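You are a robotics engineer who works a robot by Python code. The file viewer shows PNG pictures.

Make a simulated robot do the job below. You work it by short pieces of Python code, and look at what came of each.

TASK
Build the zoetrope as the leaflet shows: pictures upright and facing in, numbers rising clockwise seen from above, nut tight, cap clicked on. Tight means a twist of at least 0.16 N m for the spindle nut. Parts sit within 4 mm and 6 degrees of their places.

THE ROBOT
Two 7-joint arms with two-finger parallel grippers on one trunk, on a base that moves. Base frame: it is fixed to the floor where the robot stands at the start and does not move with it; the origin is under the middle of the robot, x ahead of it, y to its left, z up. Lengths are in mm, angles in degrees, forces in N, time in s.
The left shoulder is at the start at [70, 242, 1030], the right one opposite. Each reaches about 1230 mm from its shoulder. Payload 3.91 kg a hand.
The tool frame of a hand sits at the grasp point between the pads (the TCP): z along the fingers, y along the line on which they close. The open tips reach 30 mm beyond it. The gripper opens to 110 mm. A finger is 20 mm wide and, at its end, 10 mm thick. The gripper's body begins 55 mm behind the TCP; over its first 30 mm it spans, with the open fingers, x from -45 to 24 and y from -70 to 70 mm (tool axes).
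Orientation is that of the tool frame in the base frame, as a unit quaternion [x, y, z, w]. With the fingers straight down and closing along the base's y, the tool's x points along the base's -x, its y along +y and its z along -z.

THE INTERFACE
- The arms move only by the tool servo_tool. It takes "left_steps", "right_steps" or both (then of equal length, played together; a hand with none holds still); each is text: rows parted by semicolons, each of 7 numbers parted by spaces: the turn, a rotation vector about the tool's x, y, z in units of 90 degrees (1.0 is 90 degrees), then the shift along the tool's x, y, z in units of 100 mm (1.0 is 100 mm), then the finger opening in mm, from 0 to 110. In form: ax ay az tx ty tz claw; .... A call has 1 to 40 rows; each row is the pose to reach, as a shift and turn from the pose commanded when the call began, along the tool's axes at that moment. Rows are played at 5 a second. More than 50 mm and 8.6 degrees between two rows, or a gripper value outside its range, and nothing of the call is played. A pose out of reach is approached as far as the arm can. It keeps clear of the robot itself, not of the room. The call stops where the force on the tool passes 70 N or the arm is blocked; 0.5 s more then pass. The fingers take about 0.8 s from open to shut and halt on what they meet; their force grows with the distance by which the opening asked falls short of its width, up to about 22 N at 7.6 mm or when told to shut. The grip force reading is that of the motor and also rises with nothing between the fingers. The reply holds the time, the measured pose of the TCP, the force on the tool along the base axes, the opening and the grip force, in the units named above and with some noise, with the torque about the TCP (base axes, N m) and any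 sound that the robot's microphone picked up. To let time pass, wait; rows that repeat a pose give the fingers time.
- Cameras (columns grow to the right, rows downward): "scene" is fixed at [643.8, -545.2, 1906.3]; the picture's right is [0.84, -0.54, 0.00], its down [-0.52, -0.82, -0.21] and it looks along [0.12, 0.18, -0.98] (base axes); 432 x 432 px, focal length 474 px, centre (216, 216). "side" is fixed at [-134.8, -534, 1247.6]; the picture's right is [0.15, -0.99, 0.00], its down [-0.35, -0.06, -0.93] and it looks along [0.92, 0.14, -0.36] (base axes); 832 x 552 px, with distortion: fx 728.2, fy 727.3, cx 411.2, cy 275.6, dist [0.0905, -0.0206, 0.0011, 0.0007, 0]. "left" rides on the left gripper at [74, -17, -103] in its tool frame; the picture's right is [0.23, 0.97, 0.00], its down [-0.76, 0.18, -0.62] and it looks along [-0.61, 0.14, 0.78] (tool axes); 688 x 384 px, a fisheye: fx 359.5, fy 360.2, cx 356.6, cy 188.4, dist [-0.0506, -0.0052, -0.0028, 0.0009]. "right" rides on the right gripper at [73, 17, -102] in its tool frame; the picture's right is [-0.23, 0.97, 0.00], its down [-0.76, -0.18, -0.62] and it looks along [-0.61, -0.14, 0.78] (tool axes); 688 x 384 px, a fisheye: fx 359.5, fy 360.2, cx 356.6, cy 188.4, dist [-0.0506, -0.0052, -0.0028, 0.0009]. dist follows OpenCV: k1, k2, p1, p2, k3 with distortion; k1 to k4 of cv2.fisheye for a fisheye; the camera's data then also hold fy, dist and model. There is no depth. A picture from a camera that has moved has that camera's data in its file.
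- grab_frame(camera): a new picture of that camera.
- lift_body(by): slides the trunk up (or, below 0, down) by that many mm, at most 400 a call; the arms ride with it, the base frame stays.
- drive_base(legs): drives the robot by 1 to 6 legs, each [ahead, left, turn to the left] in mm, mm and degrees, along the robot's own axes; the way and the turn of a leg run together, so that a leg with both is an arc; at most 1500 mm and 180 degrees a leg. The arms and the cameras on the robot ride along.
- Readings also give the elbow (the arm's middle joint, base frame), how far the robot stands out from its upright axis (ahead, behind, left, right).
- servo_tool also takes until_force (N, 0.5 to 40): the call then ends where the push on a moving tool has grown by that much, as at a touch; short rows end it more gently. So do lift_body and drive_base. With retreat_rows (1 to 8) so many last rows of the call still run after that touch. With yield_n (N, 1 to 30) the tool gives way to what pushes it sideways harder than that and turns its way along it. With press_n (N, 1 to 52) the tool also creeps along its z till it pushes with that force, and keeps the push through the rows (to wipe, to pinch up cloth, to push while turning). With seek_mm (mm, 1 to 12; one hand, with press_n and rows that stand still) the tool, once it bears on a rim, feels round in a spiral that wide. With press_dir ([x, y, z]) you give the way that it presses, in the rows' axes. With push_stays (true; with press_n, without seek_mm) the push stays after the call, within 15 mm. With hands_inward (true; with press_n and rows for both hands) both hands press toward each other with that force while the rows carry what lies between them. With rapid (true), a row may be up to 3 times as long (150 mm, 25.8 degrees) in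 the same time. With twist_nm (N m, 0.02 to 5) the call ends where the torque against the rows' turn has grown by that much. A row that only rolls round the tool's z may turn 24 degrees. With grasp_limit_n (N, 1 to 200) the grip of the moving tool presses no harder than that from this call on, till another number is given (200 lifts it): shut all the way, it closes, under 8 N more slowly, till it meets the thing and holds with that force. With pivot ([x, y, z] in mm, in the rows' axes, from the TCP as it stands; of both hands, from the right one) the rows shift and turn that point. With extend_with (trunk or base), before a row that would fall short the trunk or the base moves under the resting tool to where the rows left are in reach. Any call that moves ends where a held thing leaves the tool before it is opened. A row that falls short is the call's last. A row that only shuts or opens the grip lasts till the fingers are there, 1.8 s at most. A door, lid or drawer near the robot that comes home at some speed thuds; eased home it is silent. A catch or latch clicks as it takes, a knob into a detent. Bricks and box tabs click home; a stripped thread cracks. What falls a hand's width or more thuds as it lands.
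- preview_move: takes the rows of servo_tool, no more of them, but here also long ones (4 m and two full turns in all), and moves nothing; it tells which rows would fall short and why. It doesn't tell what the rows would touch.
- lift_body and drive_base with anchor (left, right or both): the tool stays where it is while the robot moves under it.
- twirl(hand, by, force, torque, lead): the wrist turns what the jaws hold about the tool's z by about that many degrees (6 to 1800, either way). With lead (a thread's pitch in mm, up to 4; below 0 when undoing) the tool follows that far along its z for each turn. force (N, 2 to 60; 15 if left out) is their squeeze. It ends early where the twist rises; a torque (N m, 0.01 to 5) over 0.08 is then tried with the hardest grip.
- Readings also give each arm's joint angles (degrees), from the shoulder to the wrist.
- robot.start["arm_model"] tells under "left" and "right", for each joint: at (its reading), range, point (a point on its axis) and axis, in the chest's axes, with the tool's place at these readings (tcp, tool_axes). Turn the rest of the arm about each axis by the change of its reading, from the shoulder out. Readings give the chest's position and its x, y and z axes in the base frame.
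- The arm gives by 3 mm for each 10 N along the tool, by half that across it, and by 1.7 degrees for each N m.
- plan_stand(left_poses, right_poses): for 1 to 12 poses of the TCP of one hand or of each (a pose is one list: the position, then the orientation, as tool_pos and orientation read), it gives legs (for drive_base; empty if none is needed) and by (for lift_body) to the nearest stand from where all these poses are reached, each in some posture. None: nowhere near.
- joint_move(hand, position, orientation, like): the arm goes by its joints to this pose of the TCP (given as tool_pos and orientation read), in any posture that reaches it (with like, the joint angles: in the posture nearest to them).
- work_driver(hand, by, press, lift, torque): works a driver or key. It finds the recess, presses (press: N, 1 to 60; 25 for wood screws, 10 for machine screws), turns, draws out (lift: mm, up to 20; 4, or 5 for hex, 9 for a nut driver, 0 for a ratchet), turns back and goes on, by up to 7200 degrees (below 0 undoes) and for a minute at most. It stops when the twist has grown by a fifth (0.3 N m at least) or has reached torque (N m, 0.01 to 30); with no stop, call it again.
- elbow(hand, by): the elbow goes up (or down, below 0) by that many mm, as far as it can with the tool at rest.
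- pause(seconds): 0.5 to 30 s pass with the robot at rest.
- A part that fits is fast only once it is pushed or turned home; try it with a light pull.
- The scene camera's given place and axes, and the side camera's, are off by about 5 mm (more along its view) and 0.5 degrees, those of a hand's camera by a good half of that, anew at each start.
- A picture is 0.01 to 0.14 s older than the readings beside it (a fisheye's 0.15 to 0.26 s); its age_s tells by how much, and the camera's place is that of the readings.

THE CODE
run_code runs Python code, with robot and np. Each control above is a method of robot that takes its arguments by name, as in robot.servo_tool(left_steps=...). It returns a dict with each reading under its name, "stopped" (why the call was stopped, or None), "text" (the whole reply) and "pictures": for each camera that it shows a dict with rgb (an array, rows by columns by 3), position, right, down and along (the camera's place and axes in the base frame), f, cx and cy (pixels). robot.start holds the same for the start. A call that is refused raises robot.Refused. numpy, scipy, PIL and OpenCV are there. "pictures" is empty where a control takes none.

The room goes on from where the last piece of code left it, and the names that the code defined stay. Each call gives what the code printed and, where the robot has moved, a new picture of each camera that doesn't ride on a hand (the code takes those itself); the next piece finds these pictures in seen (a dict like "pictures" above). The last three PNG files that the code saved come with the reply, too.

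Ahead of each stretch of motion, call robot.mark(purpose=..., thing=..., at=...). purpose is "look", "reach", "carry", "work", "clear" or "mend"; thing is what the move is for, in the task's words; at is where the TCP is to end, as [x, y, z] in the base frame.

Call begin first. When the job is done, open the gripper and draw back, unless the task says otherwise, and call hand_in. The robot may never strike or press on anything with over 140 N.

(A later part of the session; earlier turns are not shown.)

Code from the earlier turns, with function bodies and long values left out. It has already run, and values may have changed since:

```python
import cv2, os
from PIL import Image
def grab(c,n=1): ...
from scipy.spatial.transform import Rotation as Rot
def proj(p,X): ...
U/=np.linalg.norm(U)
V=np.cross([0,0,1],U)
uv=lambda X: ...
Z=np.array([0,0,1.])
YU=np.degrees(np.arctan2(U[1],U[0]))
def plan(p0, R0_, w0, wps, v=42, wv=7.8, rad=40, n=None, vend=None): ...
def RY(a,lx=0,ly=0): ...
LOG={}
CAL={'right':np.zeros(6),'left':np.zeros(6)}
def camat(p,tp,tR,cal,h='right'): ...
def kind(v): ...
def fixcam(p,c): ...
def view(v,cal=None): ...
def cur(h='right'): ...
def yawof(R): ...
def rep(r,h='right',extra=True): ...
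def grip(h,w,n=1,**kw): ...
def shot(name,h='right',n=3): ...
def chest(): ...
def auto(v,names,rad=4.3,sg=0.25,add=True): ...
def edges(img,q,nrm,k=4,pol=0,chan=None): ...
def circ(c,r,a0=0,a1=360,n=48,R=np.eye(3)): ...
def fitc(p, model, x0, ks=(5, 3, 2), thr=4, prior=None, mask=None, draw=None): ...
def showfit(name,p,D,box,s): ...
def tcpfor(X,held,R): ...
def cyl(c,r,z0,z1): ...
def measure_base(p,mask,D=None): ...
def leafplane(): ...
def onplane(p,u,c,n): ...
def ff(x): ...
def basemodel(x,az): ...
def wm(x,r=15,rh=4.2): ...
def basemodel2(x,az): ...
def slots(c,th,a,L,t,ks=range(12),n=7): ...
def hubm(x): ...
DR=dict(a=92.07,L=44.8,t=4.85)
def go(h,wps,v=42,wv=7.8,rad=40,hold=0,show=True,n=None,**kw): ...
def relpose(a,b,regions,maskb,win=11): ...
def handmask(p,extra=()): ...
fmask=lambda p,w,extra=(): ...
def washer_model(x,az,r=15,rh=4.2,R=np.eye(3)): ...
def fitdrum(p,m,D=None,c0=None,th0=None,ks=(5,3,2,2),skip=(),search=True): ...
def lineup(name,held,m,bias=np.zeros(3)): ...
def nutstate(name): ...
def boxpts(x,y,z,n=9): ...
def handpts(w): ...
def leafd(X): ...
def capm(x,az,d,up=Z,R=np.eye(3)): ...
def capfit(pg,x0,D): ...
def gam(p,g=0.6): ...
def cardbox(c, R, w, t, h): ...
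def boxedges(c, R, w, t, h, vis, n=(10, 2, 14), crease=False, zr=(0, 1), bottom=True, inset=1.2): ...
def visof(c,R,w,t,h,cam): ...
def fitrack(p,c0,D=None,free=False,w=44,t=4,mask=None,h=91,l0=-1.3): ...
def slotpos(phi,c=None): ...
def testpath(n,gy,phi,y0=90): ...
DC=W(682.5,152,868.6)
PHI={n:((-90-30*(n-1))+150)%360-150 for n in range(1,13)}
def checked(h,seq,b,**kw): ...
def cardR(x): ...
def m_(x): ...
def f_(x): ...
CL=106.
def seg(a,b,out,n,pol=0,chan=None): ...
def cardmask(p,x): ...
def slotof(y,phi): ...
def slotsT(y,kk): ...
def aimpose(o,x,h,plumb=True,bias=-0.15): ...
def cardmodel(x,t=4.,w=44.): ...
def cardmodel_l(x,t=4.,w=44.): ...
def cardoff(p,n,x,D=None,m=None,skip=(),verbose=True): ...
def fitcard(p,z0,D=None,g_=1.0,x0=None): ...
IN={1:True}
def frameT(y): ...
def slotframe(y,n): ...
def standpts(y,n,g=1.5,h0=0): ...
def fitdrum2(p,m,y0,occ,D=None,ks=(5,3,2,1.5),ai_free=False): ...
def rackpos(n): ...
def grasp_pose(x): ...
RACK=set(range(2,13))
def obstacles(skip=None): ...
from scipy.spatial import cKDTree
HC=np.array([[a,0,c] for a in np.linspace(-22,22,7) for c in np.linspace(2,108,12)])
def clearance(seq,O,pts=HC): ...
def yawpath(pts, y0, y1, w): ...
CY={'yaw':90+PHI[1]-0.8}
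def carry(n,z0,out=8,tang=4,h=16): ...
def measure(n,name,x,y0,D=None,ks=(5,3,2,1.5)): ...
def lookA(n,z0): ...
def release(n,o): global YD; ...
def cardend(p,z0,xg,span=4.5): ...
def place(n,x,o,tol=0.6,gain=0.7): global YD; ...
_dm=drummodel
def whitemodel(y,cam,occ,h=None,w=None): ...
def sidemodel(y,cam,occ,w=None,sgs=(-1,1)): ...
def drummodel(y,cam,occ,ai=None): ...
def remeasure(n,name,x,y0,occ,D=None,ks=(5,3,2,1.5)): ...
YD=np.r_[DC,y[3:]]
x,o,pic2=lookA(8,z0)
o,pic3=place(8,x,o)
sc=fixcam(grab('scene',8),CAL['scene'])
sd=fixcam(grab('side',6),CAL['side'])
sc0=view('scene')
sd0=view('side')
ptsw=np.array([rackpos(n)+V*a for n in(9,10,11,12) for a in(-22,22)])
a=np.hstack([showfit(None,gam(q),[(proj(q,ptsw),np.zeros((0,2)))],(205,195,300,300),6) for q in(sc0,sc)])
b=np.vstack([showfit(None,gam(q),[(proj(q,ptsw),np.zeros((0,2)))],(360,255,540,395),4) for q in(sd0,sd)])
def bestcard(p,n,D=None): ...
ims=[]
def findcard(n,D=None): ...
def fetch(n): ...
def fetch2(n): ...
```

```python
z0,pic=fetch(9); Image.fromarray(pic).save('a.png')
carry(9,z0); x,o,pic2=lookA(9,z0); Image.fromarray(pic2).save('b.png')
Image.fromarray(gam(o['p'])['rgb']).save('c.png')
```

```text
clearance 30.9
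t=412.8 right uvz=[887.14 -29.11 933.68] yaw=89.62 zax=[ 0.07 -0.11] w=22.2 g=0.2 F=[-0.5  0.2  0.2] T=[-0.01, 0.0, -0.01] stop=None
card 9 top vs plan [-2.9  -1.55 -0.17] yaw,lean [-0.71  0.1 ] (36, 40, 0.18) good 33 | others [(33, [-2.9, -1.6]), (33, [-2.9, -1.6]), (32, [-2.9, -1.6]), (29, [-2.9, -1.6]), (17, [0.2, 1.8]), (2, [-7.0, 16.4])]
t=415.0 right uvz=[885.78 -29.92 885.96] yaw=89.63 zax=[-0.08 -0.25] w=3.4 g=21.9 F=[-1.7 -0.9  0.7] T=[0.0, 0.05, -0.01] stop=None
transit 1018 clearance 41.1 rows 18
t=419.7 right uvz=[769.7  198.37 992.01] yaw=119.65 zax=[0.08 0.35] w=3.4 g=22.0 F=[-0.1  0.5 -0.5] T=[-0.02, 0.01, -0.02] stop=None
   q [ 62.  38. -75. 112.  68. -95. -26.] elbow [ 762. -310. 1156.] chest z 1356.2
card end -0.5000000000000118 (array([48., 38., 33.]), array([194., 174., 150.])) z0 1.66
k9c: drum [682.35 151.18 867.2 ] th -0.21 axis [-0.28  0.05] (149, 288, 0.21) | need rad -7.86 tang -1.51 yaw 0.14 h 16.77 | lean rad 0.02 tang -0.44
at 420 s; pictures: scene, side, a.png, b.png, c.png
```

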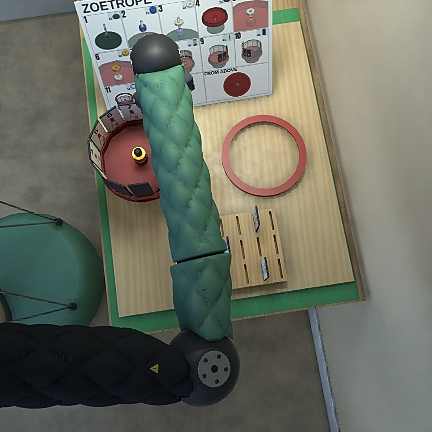

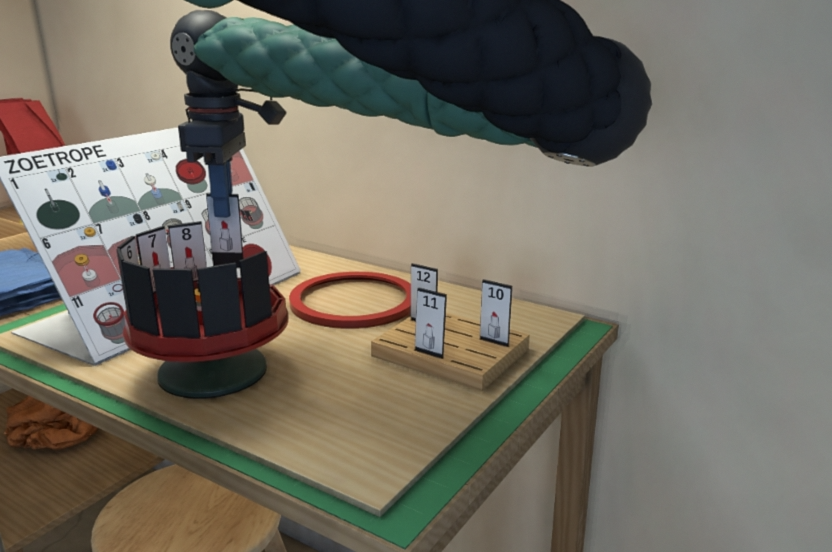

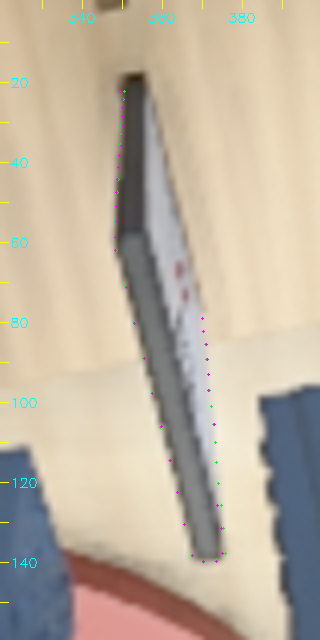

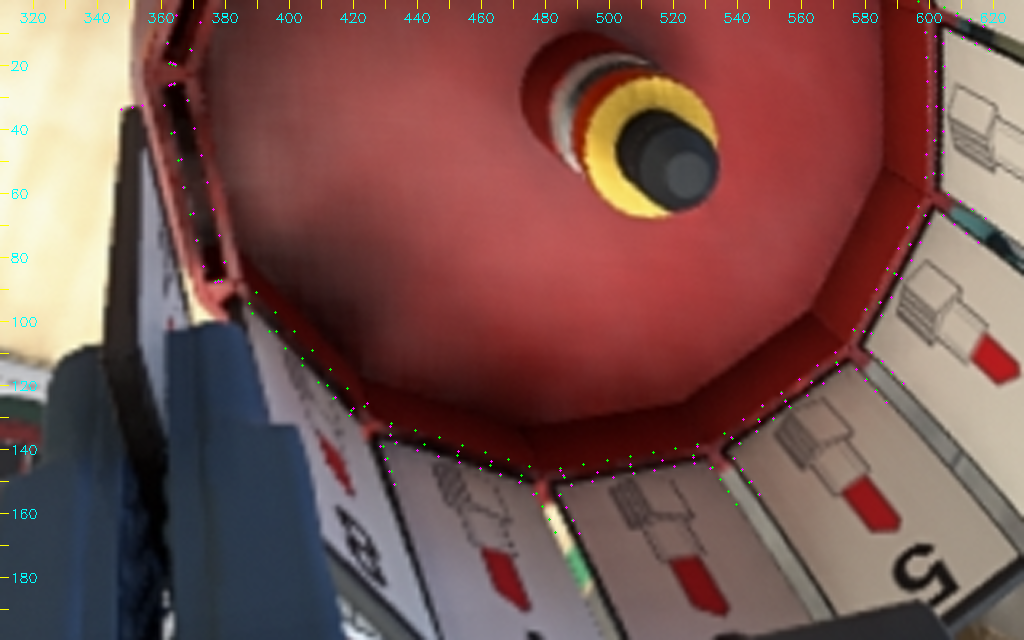

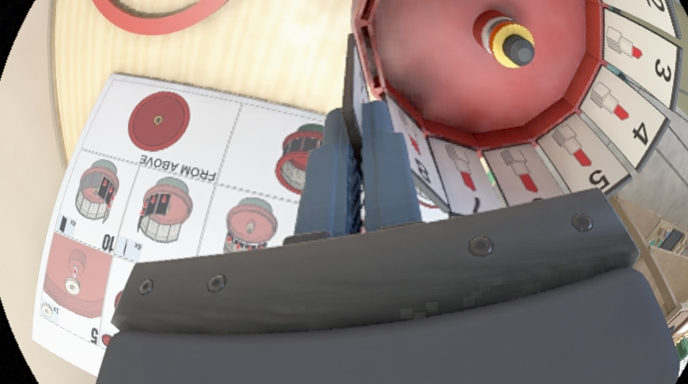

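```python
o,pic3=place(9,x,o); Image.fromarray(pic3).save('a.png')
```

```text
k9d: drum [681.24 150.88 866.87] th -0.04 axis [-0.13  0.14] (129, 288, 0.18) | need rad -0.71 tang -1.40 yaw 0.20 h 5.18 | lean rad 0.15 tang -0.37
k9e: drum [682.06 151.14 866.96] th -0.12 axis [-0.12  0.19] (129, 288, 0.18) | need rad 0.05 tang -0.53 yaw 0.19 h 2.86 | lean rad 0.13 tang -0.42
t=424.1 right uvz=[762.72 195.38 955.69] yaw=119.69 zax=[0.15 0.43] w=3.4 g=22.1 F=[1.  0.7 1.1] T=[0.03, -0.11, -0.05] stop=None
k9f: drum [683.32 151.05 868.79] th -0.10 axis [1.08 0.21] (127, 288, 0.25) | need rad -0.03 tang -0.22 yaw 0.21 h -19.09 | lean rad 1.38 tang 0.06
t=424.8 right uvz=[761.2  196.3  954.23] yaw=119.63 zax=[ 0.08 -0.11] w=22.4 g=0.0 F=[ 0.9 -0.4  0.2] T=[0.01, 0.01, 0.01] stop=None
after: drum [681.7  151.5  867.57] -0.3 [ 0.16 -0.14] (123, 276, 0.27)
at 425 s; pictures: scene, side, a.png
```

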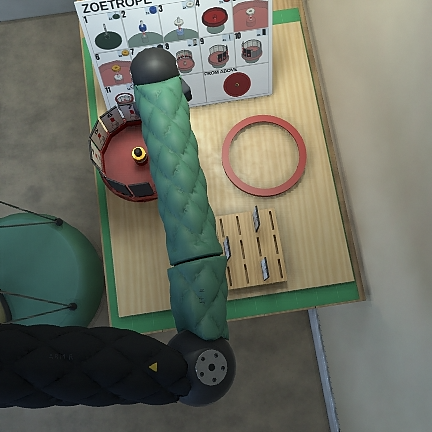

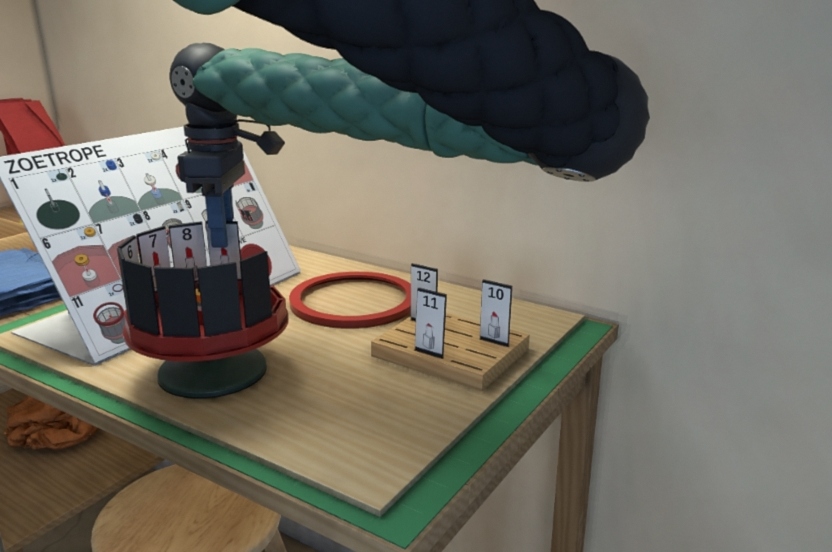

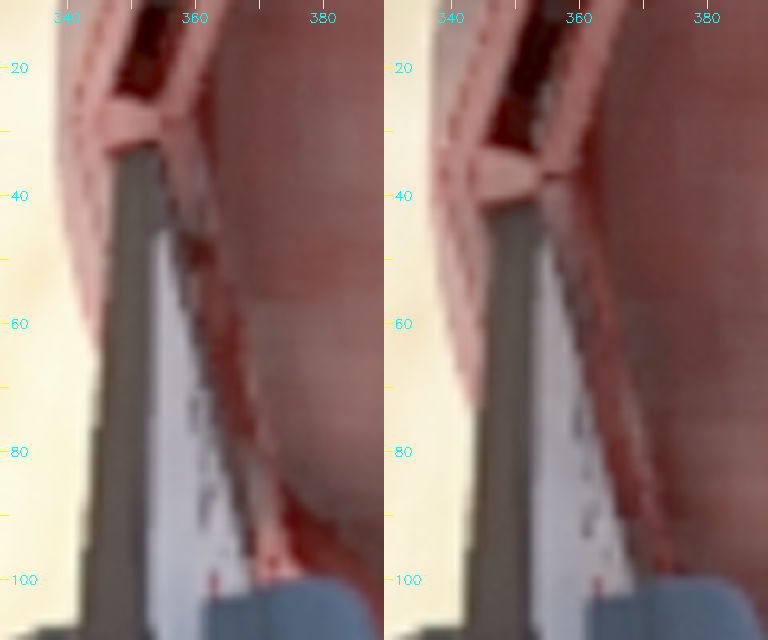

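```python
z0,pic=fetch(10); Image.fromarray(pic).save('a.png')
carry(10,z0); x,o,pic2=lookA(10,z0); Image.fromarray(pic2).save('b.png')
Image.fromarray(gam(o['p'])['rgb']).save('c.png')
```

```text
clearance 27.5
t=429.4 right uvz=[ 930.86 -145.01  930.33] yaw=90.21 zax=[0.21 0.28] w=22.4 g=0.0 F=[0.1 0.1 1.3] T=[-0.02, 0.01, 0.02] stop=None
card 10 top vs plan [-3.34 -1.49 -0.17] yaw,lean [-0.41  0.05] (29, 40, 0.08) good 29 | others [(29, [-3.3, -1.5]), (29, [-3.3, -1.5]), (29, [-3.3, -1.5]), (2, [-3.3, -1.3]), (0, [-7.0, 78.0]), (1, [-0.7, -9.3])]
t=431.4 right uvz=[ 924.64 -146.18  887.55] yaw=89.50 zax=[ 0.06 -0.21] w=3.6 g=22.3 F=[-1.1 -0.8  0.3] T=[-0.05, 0.01, 0.01] stop=None
transit 1018 clearance 38.3 rows 20
t=436.4 right uvz=[781.98 147.38 992.27] yaw=89.50 zax=[-0.36  0.14] w=3.3 g=21.9 F=[ 0.4 -0.2  0. ] T=[0.01, -0.03, 0.03] stop=None
   q [ 60.  43. -72. 114.  68. -95.   1.] elbow [ 750. -358. 1155.] chest z 1357.0
card end -0.5000000000000118 (array([46., 37., 38.]), array([159., 134., 119.])) z0 2.68
k10c: drum [682.49 150.45 866.32] th -0.19 axis [ 0.44 -0.01] (141, 268, 0.22) | need rad -6.77 tang -1.97 yaw 0.31 h 18.05 | lean rad 0.08 tang -0.13
at 436 s; pictures: scene, side, a.png, b.png, c.png
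```

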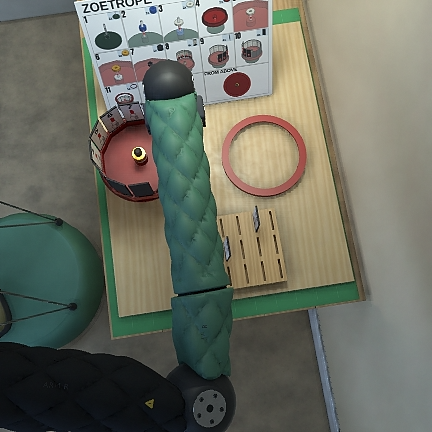

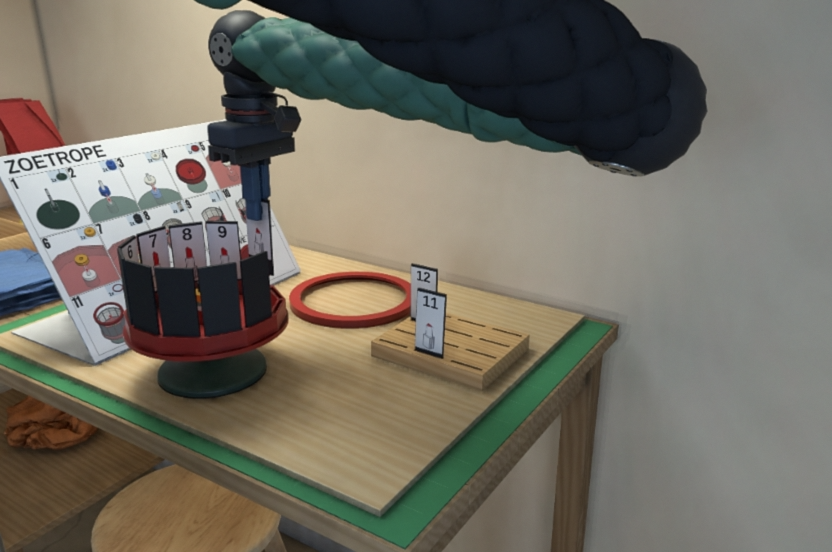

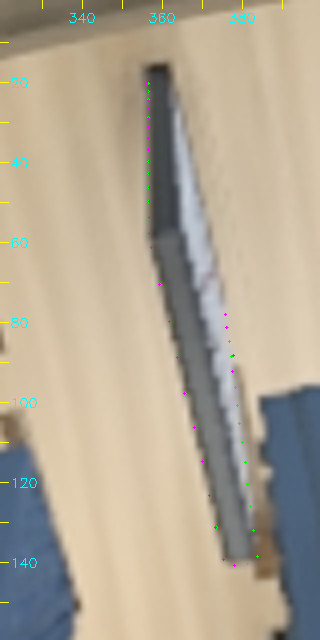

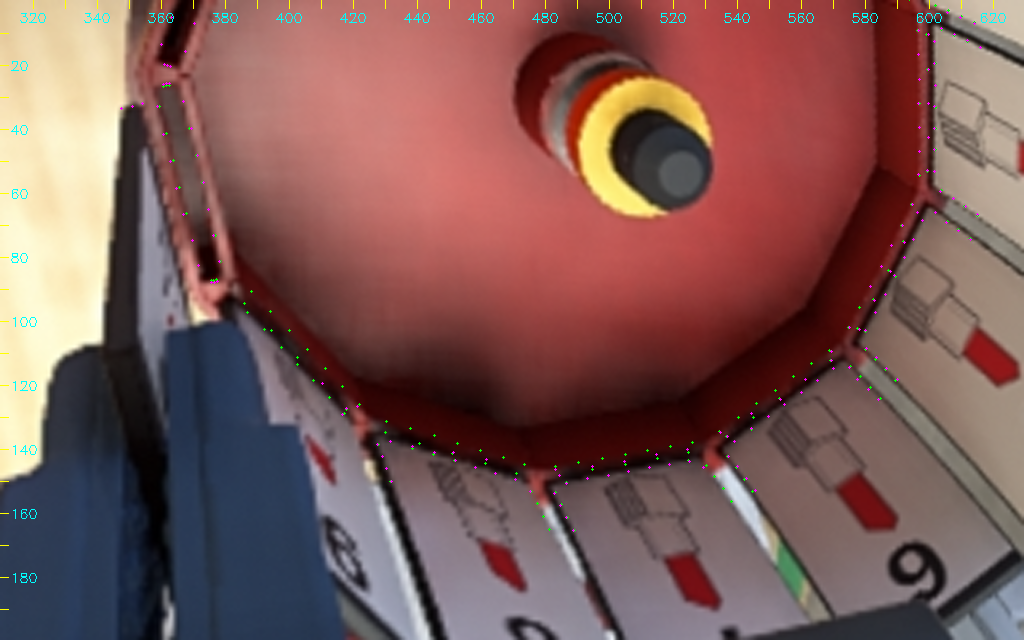

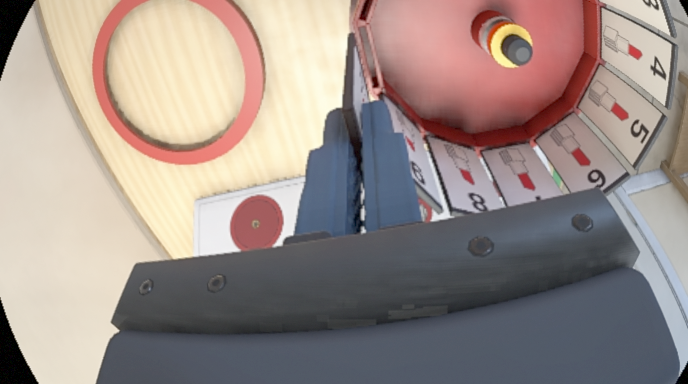

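```python
o,pic3=place(10,x,o); Image.fromarray(pic3).save('a.png')
```

```text
k10d: drum [681.2  152.48 866.38] th -0.07 axis [ 0.72 -0.08] (131, 268, 0.21) | need rad -2.43 tang -1.99 yaw -0.12 h 4.58 | lean rad 0.73 tang 0.14
k10e: drum [682.6  152.55 865.83] th -0.24 axis [ 0.77 -0.2 ] (120, 268, 0.23) | need rad -0.81 tang -0.62 yaw -0.15 h 4.04 | lean rad 0.79 tang 0.20
k10e: drum [682.48 151.56 866.73] th -0.05 axis [ 0.56 -0.12] (121, 268, 0.21) | need rad 0.24 tang -0.30 yaw -0.04 h 3.09 | lean rad 0.69 tang 0.07
t=441.8 right uvz=[774.66 151.16 953.9 ] yaw=89.93 zax=[0.16 0.04] w=3.3 g=22.5 F=[ 2.7 -0.7  5.3] T=[-0.14, -0.11, 0.02] stop=None
k10f: drum [683.81 151.65 867.33] th 0.31 axis [1.56 0.25] (118, 268, 0.31) | need rad 0.19 tang -0.30 yaw 0.37 h -19.60 | lean rad 1.72 tang -0.29
t=442.8 right uvz=[772.89 151.35 955.08] yaw=90.03 zax=[ 0.05 -0.18] w=22.4 g=0.0 F=[0.4 0.3 0.3] T=[0.0, 0.06, -0.01] stop=None
after: drum [681.57 151.94 867.35] 0.52 [ 0.75 -0.22] (121, 256, 0.29)
at 443 s; pictures: scene, side, a.png
```

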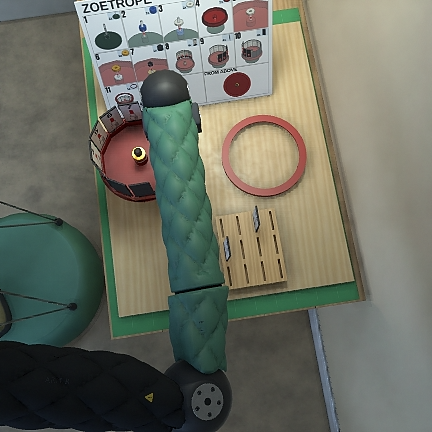

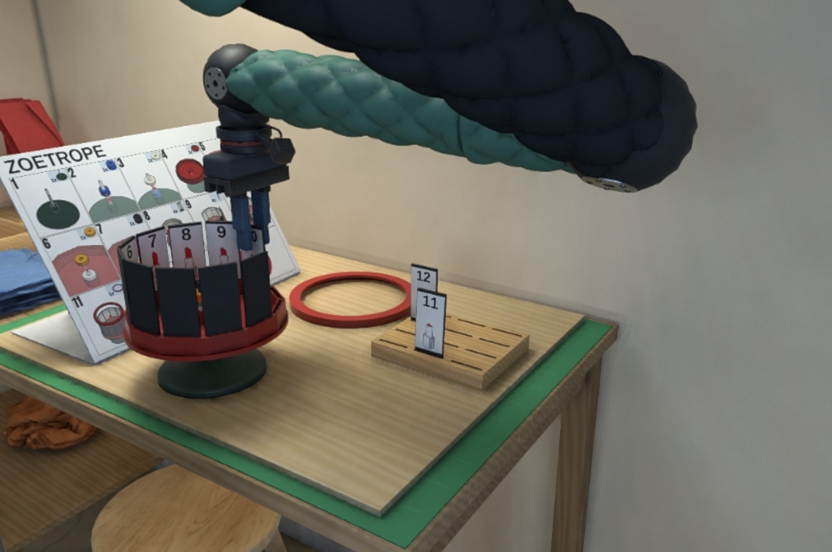

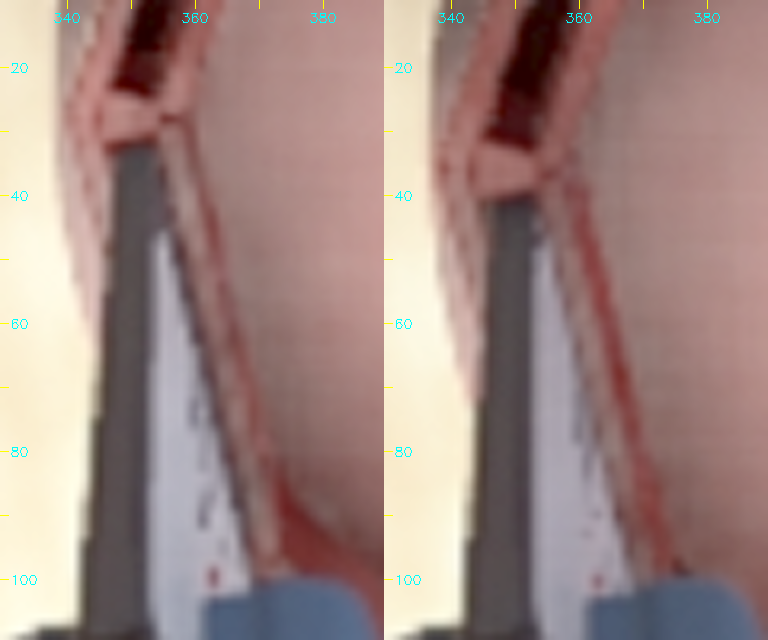

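```python
XS={10:x.copy()}
YD[4:6]*=0.5
z0,pic=fetch(11); Image.fromarray(pic).save('a.png')
carry(11,z0,out=9,tang=4); x,o,pic2=lookA(11,z0); Image.fromarray(pic2).save('b.png')
Image.fromarray(gam(o['p'])['rgb']).save('c.png')
```

```text
clearance 28.5
t=446.6 right uvz=[848.46 -87.19 928.31] yaw=89.48 zax=[-0.45  0.27] w=22.4 g=0.0 F=[ 0.3  0.  -0.1] T=[0.01, -0.01, -0.01] stop=None
card 11 top vs plan [-0.08 -1.55  0.07] yaw,lean [-0.32 -3.15] (28, 40, 0.15) good 26 | others [(26, [-0.1, -1.5]), (23, [-0.1, -1.6]), (17, [-0.1, 3.5]), (9, [-7.2, 3.0]), (1, [-5.8, -6.8]), (0, [-6.0, 5.2])]
Traceback (most recent call last):
  File "code115", line 3, in <module>
    z0,pic=fetch(11); Image.fromarray(pic).save('a.png')
           ~~~~~^^^^
  File "code110", line 26, in fetch
    return fetch2(n)
  File "code110", line 30, in fetch2
    if i[0]<28 or i[2]>0.45 or np.linalg.norm(x[:3]-g)>7: Image.fromarray(pic).save('a.png'); raise RuntimeError('card not as expected')
                                                                                              ^^^^^^^^^^^^^^^^^^^^^^^^^^^^^^^^^^^^^^^^^^
RuntimeError: card not as expected
at 447 s; pictures: scene, side, a.png
```

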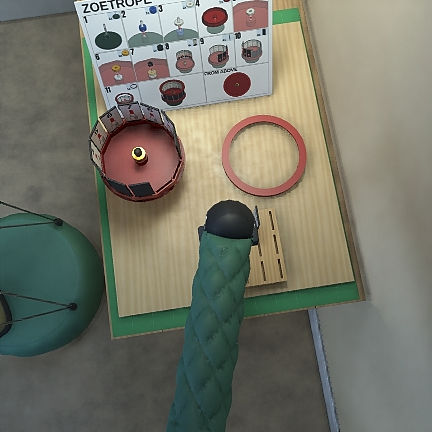

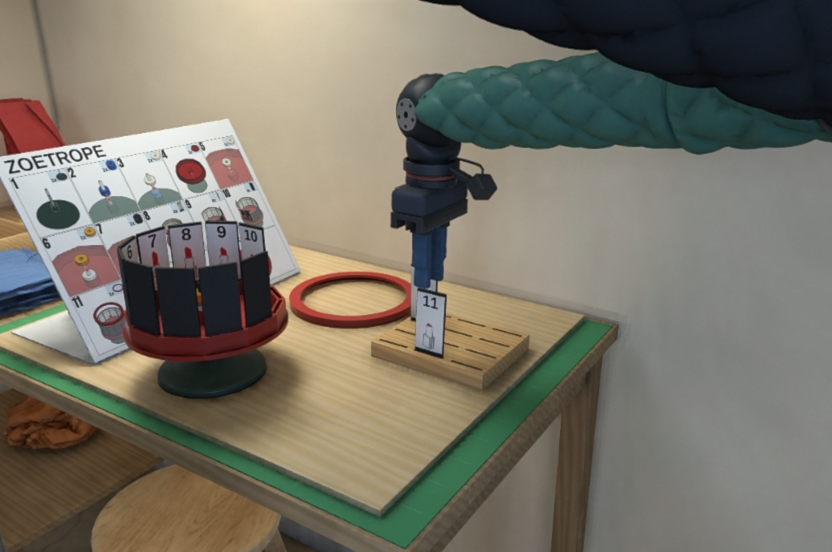

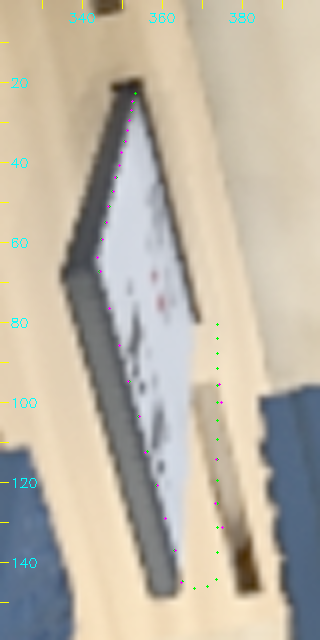

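```python
def bestcard(p,n,D=None):
    m=fmask(p,22); g=gam(p); C=[]
    for du,l0 in((3,-3.2),(0,-1.7),(-2.7,0),(-5.4,1.7)):
        for eu in(-1.5,1.5):
            for ev in(-1.5,1.5):
                d=[]; x,i=fitrack(g,rackpos(n)+U*(du+eu)+V*ev,d,mask=m,l0=l0,w=43.2,h=93)
                T,Q=d[0]; good=(cKDTree(Q).query(T)[0]<0.6).sum() if len(T) else 0
                C.append((good-3*(i[2] or 1),x,i,d,good))
    C.sort(key=lambda c:-c[0]); _,x,i,d,good=C[0]
    if D is not None: D+=d
    print('card',n,'top vs plan',uv(x[:3]-rackpos(n)),'yaw,lean',x[3:],i,'good',good)
    return x,(int(good),i[1],i[2])
D=[]; xx,i=findcard(11,D); Image.fromarray(showfit(None,gam(LOG['k11a']),D,(320,0,400,160),4)).save('a.png')
if i[0]>=31 and xx[4]<-2:
    z0,pic=fetch2(11)
    carry(11,z0,out=9,tang=4); x,o,pic2=lookA(11,z0); Image.fromarray(pic2).save('b.png')
    Image.fromarray(gam(o['p'])['rgb']).save('c.png')
```

```text
card 11 top vs plan [ 4.3  -0.75 -0.24] yaw,lean [-0.57 -3.31] (39, 40, 0.14) good 35
card 11 top vs plan [ 4.3  -0.76 -0.24] yaw,lean [-0.58 -3.31] (39, 40, 0.14) good 35
t=448.7 right uvz=[845.82 -85.78 884.22] yaw=89.64 zax=[0.17 0.13] w=3.3 g=22.3 F=[-2.2 -0.9 -0.8] T=[0.05, 0.12, 0.02] stop=None
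transit 1018 clearance 39.9 rows 17
t=453.1 right uvz=[768.84  98.82 991.9 ] yaw=60.65 zax=[-0.08  0.08] w=3.3 g=22.0 F=[ 0.2 -0.2  0.2] T=[0.01, 0.02, 0.01] stop=None
   q [ 57.  48. -70. 119.  68. -95.  29.] elbow [ 727. -405. 1153.] chest z 1355.8
card end 1.3499999999999817 (array([45., 40., 41.]), array([172., 156., 128.])) z0 1.2
k11c: drum [682.62 151.11 868.17] th 0.16 axis [-0.02  0.63] (138, 248, 0.32) | need rad -8.80 tang -3.92 yaw -0.49 h 15.90 | lean rad -0.44 tang -0.56
at 453 s; pictures: scene, side, a.png, b.png, c.png
```

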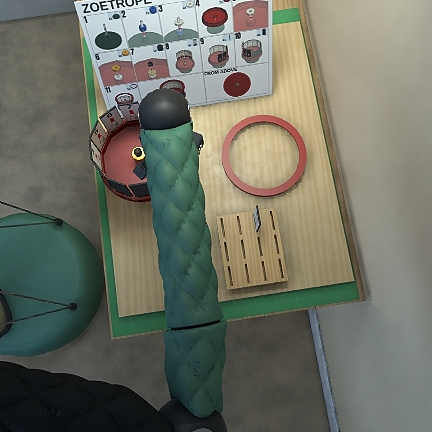

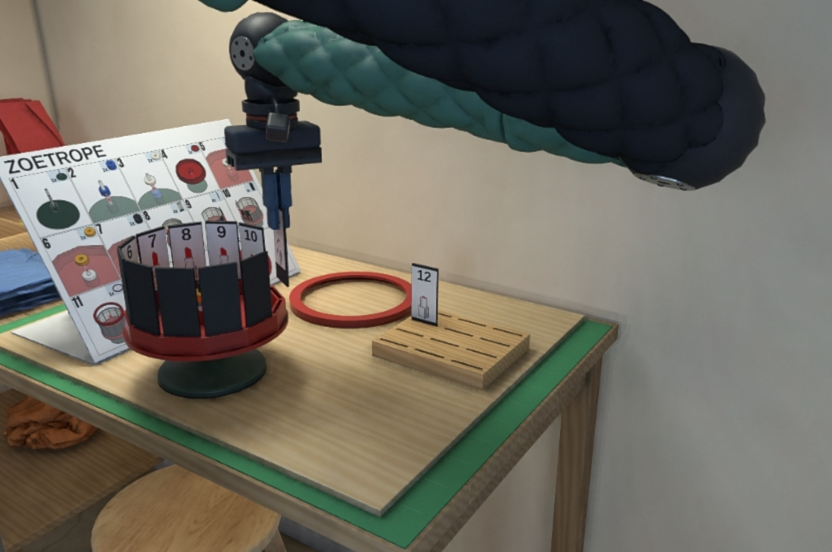

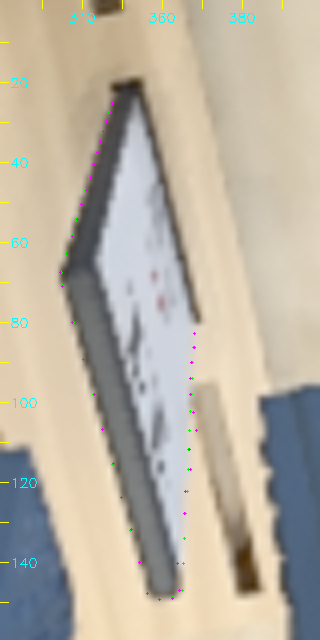

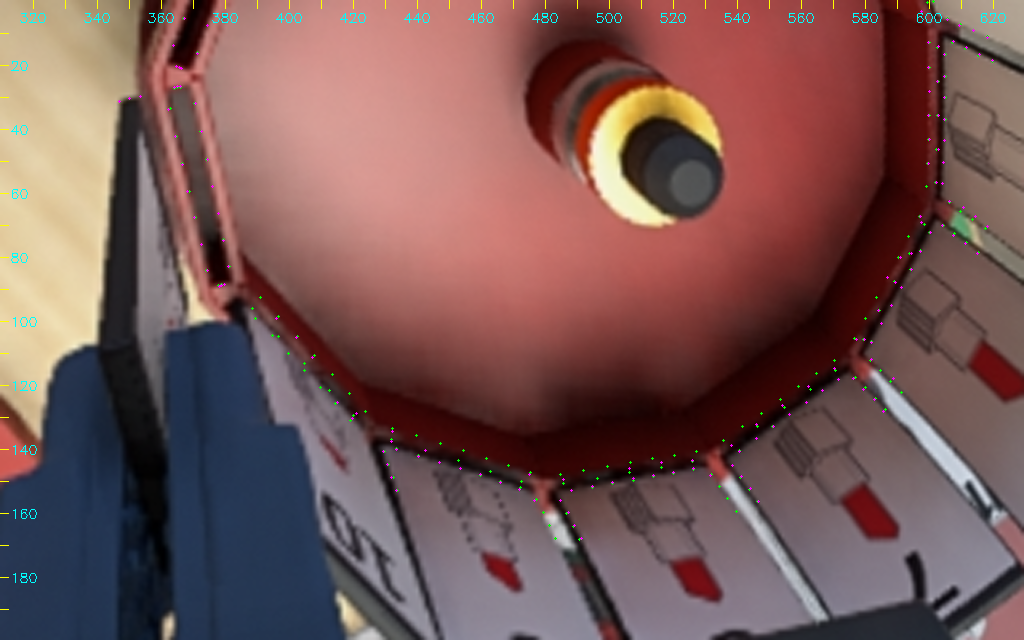

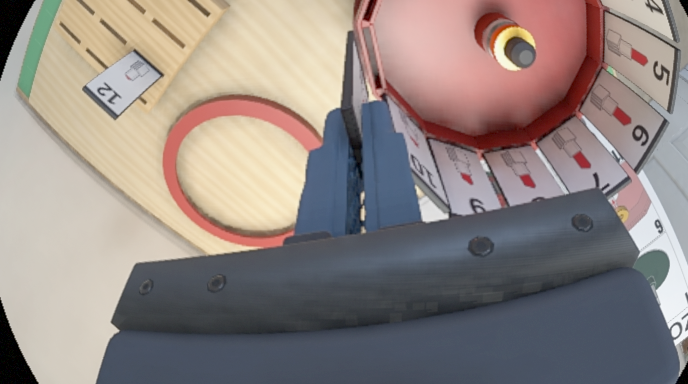

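```python
def emptymodel(y,occ,k=14):
    M=[]; L,t=DR['L'],DR['t']
    for n in range(1,13):
        if n in occ: continue
        o,e,s,up=slotframe(y,n)
        for sg in(-1,1):
            M.append(seg(o+sg*e*t/2-s*(L/2-3),o+sg*e*t/2+s*(L/2-3),sg*e,k,1,(1,0,0)))
            M.append(seg(o+sg*s*L/2-e*0.9,o+sg*s*L/2+e*0.9,sg*s,5,1,(1,0,0)))
    return M
def drummodel(y,cam,occ,ai=None):
    far=[k for k in occ if (k+1) in occ]
    return _dm(y,cam,occ,ai)+whitemodel(y,cam,occ)+sidemodel(y,cam,far)+emptymodel(y,occ)
XS[11]=x.copy()
o=measure(11,'k11c',x,o['y'])
o,pic3=place(11,x,o); Image.fromarray(pic3).save('a.png')
```

```text
k11c: drum [682.55 151.1  868.34] th 0.11 axis [-0.12  0.75] (189, 324, 0.27) | need rad -8.90 tang -3.80 yaw -0.54 h 15.47 | lean rad -0.59 tang -0.61
k11d: drum [682.43 152.12 867.59] th 0.18 axis [0.   0.57] (149, 324, 0.22) | need rad -2.15 tang -1.56 yaw 0.05 h 5.45 | lean rad -0.40 tang -0.46
k11e: drum [681.71 152.37 868.31] th 0.26 axis [-0.07  0.52] (127, 324, 0.23) | need rad -0.55 tang -0.52 yaw 0.04 h 3.76 | lean rad -0.42 tang -0.43
t=457.7 right uvz=[763.73 107.94 954.86] yaw=60.19 zax=[-0.22  0.06] w=3.3 g=22.0 F=[ 0.4 -0.4  0.7] T=[-0.03, 0.02, -0.01] stop=None
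k11f: drum [682.52 151.97 867.93] th -0.11 axis [-0.13  0.16] (124, 324, 0.26) | need rad 0.03 tang 1.22 yaw -0.30 h -20.58 | lean rad -0.41 tang -0.01
t=458.5 right uvz=[762.83 108.65 955.28] yaw=60.15 zax=[-0.22 -0.02] w=22.4 g=0.0 F=[ 0.2 -0.   0.6] T=[0.02, -0.03, 0.03] stop=None
after: drum [682.4  152.41 869.27] 0.12 [-0.21  0.47] (130, 274, 0.23)
at 459 s; pictures: scene, side, a.png
```

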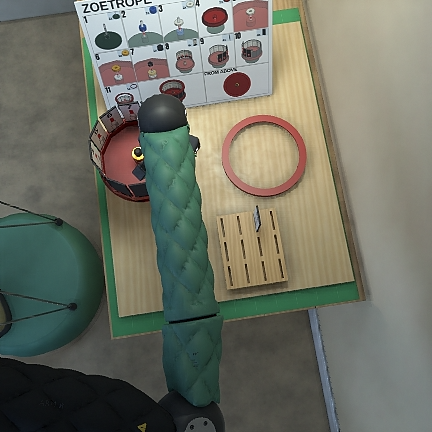

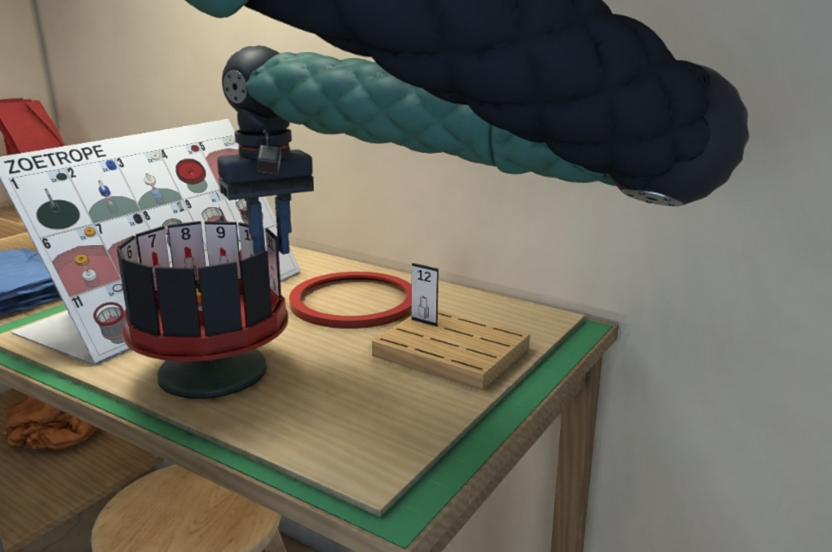

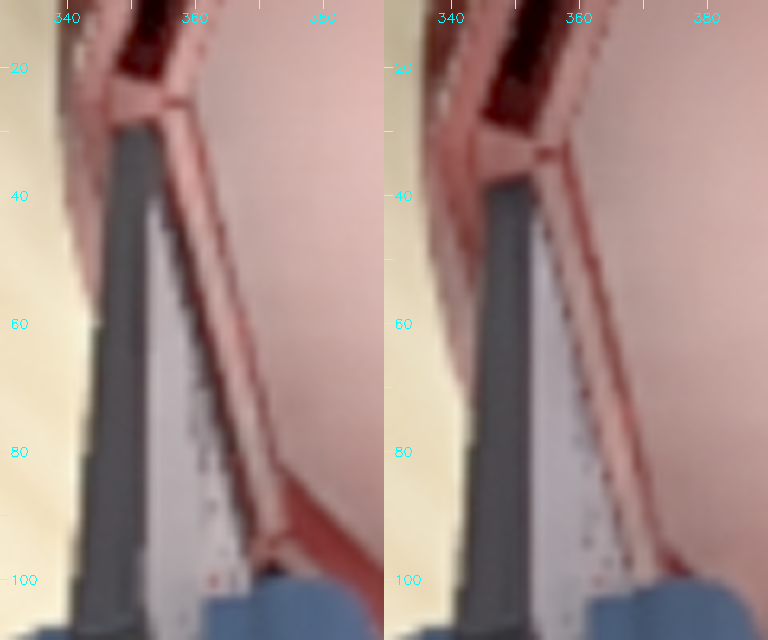

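```python
p0=LOG['k11c']
def simview(out,tang,h,z0=1.8):
    s,e,tg,up=slotframe(YD,12); R=RY(90+YD[3]-YU+PHI[12]); tip=s+e*out+tg*tang+up*h; t=tip-R@[0.8,0,z0+CL]
    q=camat(p0,t,R,CAL['right']); im=np.full((384,688,3),230,np.uint8); sc=5; box=(320,0,420,130)
    im=np.full(((box[3]-box[1])*sc,(box[2]-box[0])*sc,3),230,np.uint8)
    P=lambda X:((proj(q,np.array(X))-box[:2])*sc).round().astype(np.int32)
    cv2.fillConvexPoly(im,P([s+tg*a*22.4+e*b*2.4 for a,b in((-1,-1),(-1,1),(1,1),(1,-1))]),(200,0,0))
    for k,col in((11,(0,150,0)),(1,(0,0,220))):
        o_,e_,s_,u_=slotframe(YD,k)
        for lean in(-3,3):
            cv2.polylines(im,[cv2.convexHull(P([o_+s_*a*22+e_*(b*2+lean*c)+u_*85*c for a in(-1,1) for b in(-1,1) for c in(0,1)]))],True,col,1+(lean>0))
    cv2.polylines(im,[cv2.convexHull(P([t+R@[0.8+a*22,b*2,z0+c*CL] for a in(-1,1) for b in(-1,1) for c in(0,1)]))],True,(0,0,0),2)
    cv2.putText(im,f'{out},{tang},{h}',(5,20),0,0.6,(0,0,0),1); return im
Image.fromarray(np.hstack([simview(9,0,16),simview(6,0,8),simview(0,0,4)])).save('a.png')
# how does card 1 lean now?
S=fixcam(grab('side',6),CAL['side']); D=[]
for n in IN:
    o_,e,tg,up=slotframe(YD,n)
    D.append((proj(S,[o_+tg*a+up*h for a in(-22,22) for h in(0,85)]),np.zeros((0,2))))
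Image.fromarray(showfit(None,gam(S),D,(100,205,300,370),5.5)).save('b.png')
```

```text
at 459 s; pictures: a.png, b.png
```

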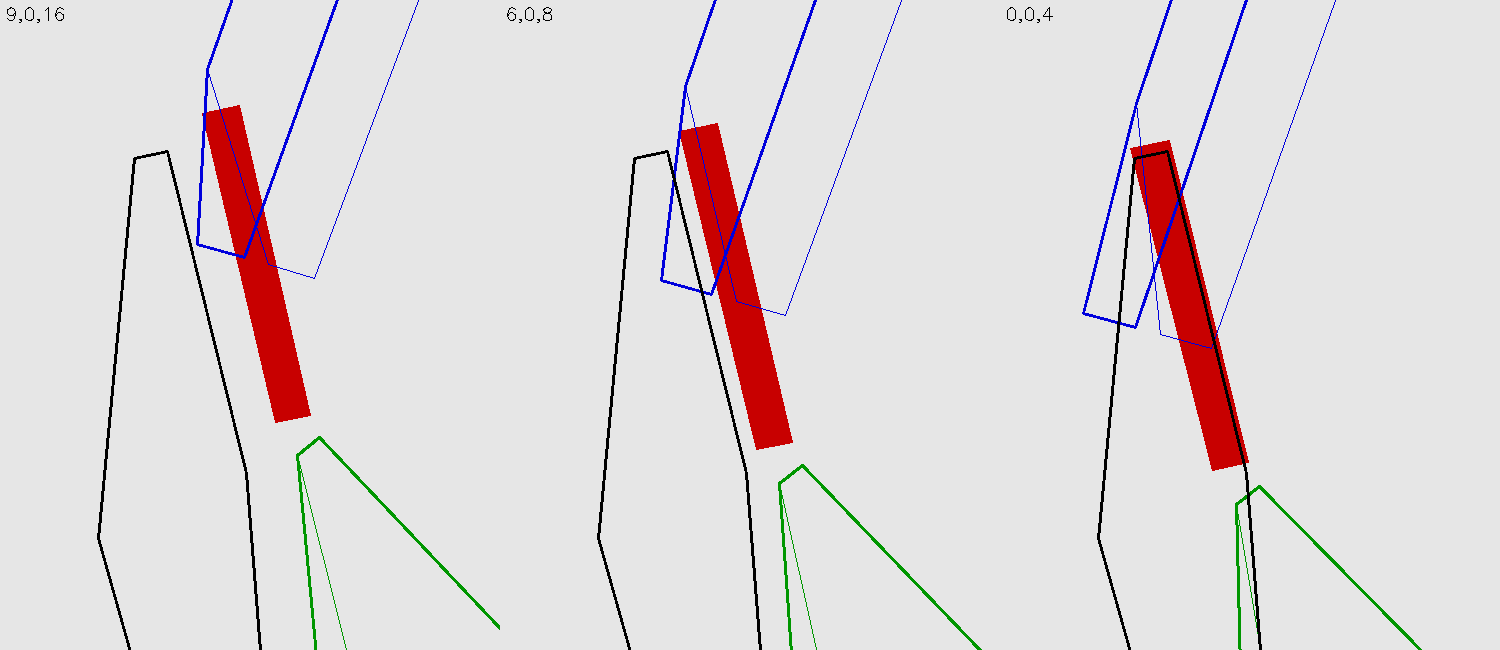

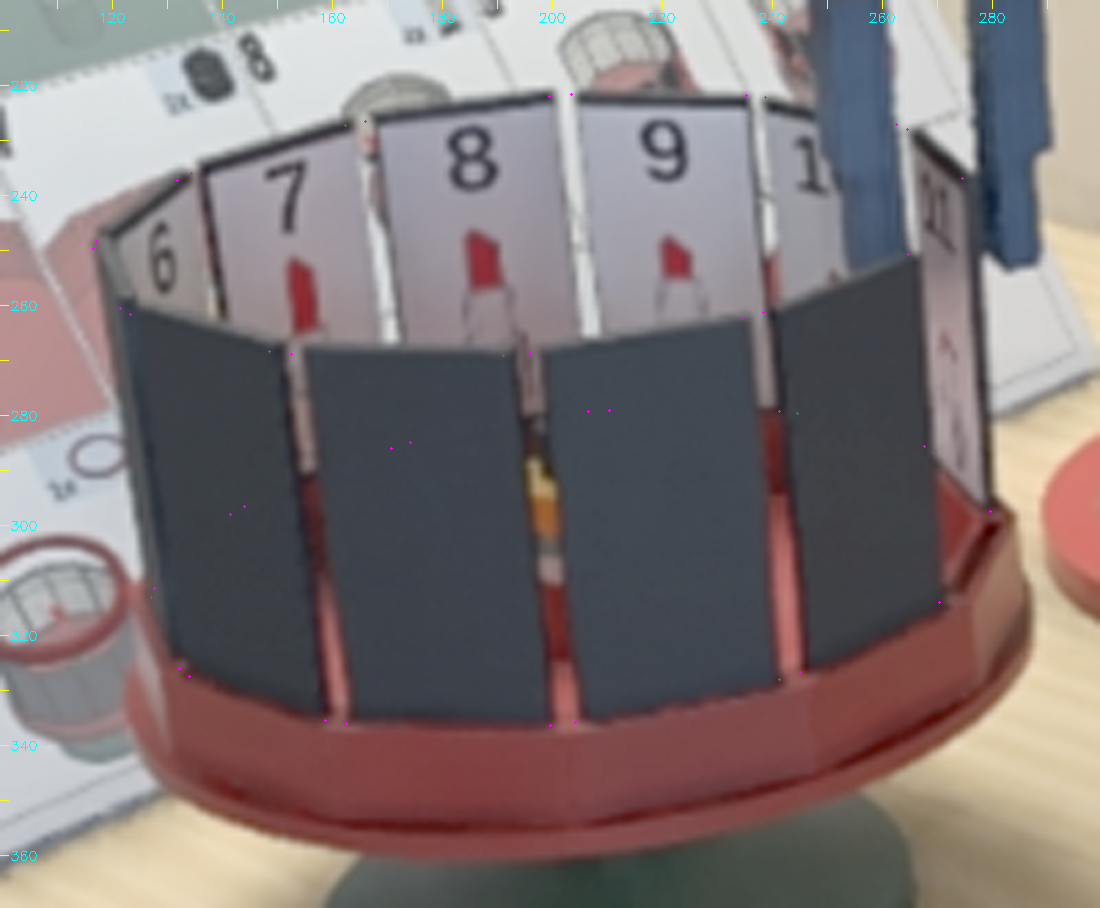

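```python
def carry(n,z0,out=8,tang=4,h=16,cmin=11):
    b=cur(); tp,tR=b; s,e,tg,up=slotframe(YD,n); s=s-YD[:3]+DC; ph=YD[3]-YU+PHI[n]
    R=RY(90+ph); ax=(up+Z)/2; ax/=np.linalg.norm(ax); R=Rot.from_rotvec(np.cross(Z,ax)).as_matrix()@R
    tip=s+e*out+tg*tang+up*h; t=tip-R@[0.8,0,z0+CL]
    pre=[(tp+Z*d,tR,0) for d in(2,7,16,32,58,90)]; O=obstacles(n)
    for ztr in (1018,1030,1045,1060,1078,1090):
        wps=yawpath([np.r_[tp[:2],ztr+6],np.r_[(t+e*10)[:2],ztr]],yawof(tR),90+ph,0); wps[0]=(wps[0][0],tR,0); wps[-1]=(wps[-1][0],R,0); wps.append((t,R,0))
        seq=plan(pre[-1][0],tR,0,wps,rad=25); c=clearance([q for q in seq if q[0][2]>1005],O)
        if c>=cmin: break
    seq=pre+seq+[seq[-1]]*2; print('transit',ztr,'clearance',round(c,1),'rows',len(seq))
    robot.mark(purpose='carry',thing=f'picture card {n} into its slot',at=list(s-Z*22-R@[0,0,z0+CL]))
    r=checked('right',seq,b); rep(r); CY['yaw']=90+ph
YD[4:6]*=0.5
z0,pic=fetch(12); Image.fromarray(pic).save('a.png')
carry(12,z0,out=12,tang=0,h=16,cmin=10); x,o,pic2=lookA(12,z0); Image.fromarray(pic2).save('b.png')
Image.fromarray(gam(o['p'])['rgb']).save('c.png')
```

```text
clearance 40.1
t=461.6 right uvz=[926.35 -32.2  932.37] yaw=89.55 zax=[ 0.12 -0.28] w=22.4 g=0.0 F=[-1.   0.5 -0.1] T=[-0.03, -0.03, 0.03] stop=None
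card 12 top vs plan [-2.04 -1.34  0.03] yaw,lean [-0.56  0.1 ] (36, 40, 0.16) good 31
t=463.8 right uvz=[927.82 -28.04 885.66] yaw=89.84 zax=[-0.26  0.34] w=3.3 g=22.4 F=[-1.7  0.4  0.5] T=[0.07, 0.08, -0.04] stop=None
transit 1018 clearance 37.0 rows 20
t=468.3 right uvz=[734.54  62.82 991.19] yaw=30.41 zax=[ 0.16 -0.28] w=3.3 g=22.5 F=[0.5 0.1 0.4] T=[-0.01, -0.01, -0.01] stop=None
   q [ 54.  52. -69. 125.  67. -96.  61.] elbow [ 707. -439. 1153.] chest z 1356.2
card end 2.949999999999976 (array([40., 36., 39.]), array([134., 118.,  95.])) z0 1.57
k12c: drum [682.8  151.56 868.78] th 0.21 axis [0.24 0.59] (145, 266, 0.28) | need rad -11.53 tang -3.02 yaw -0.20 h 14.12 | lean rad -0.06 tang -0.50
at 468 s; pictures: scene, side, a.png, b.png, c.png
```

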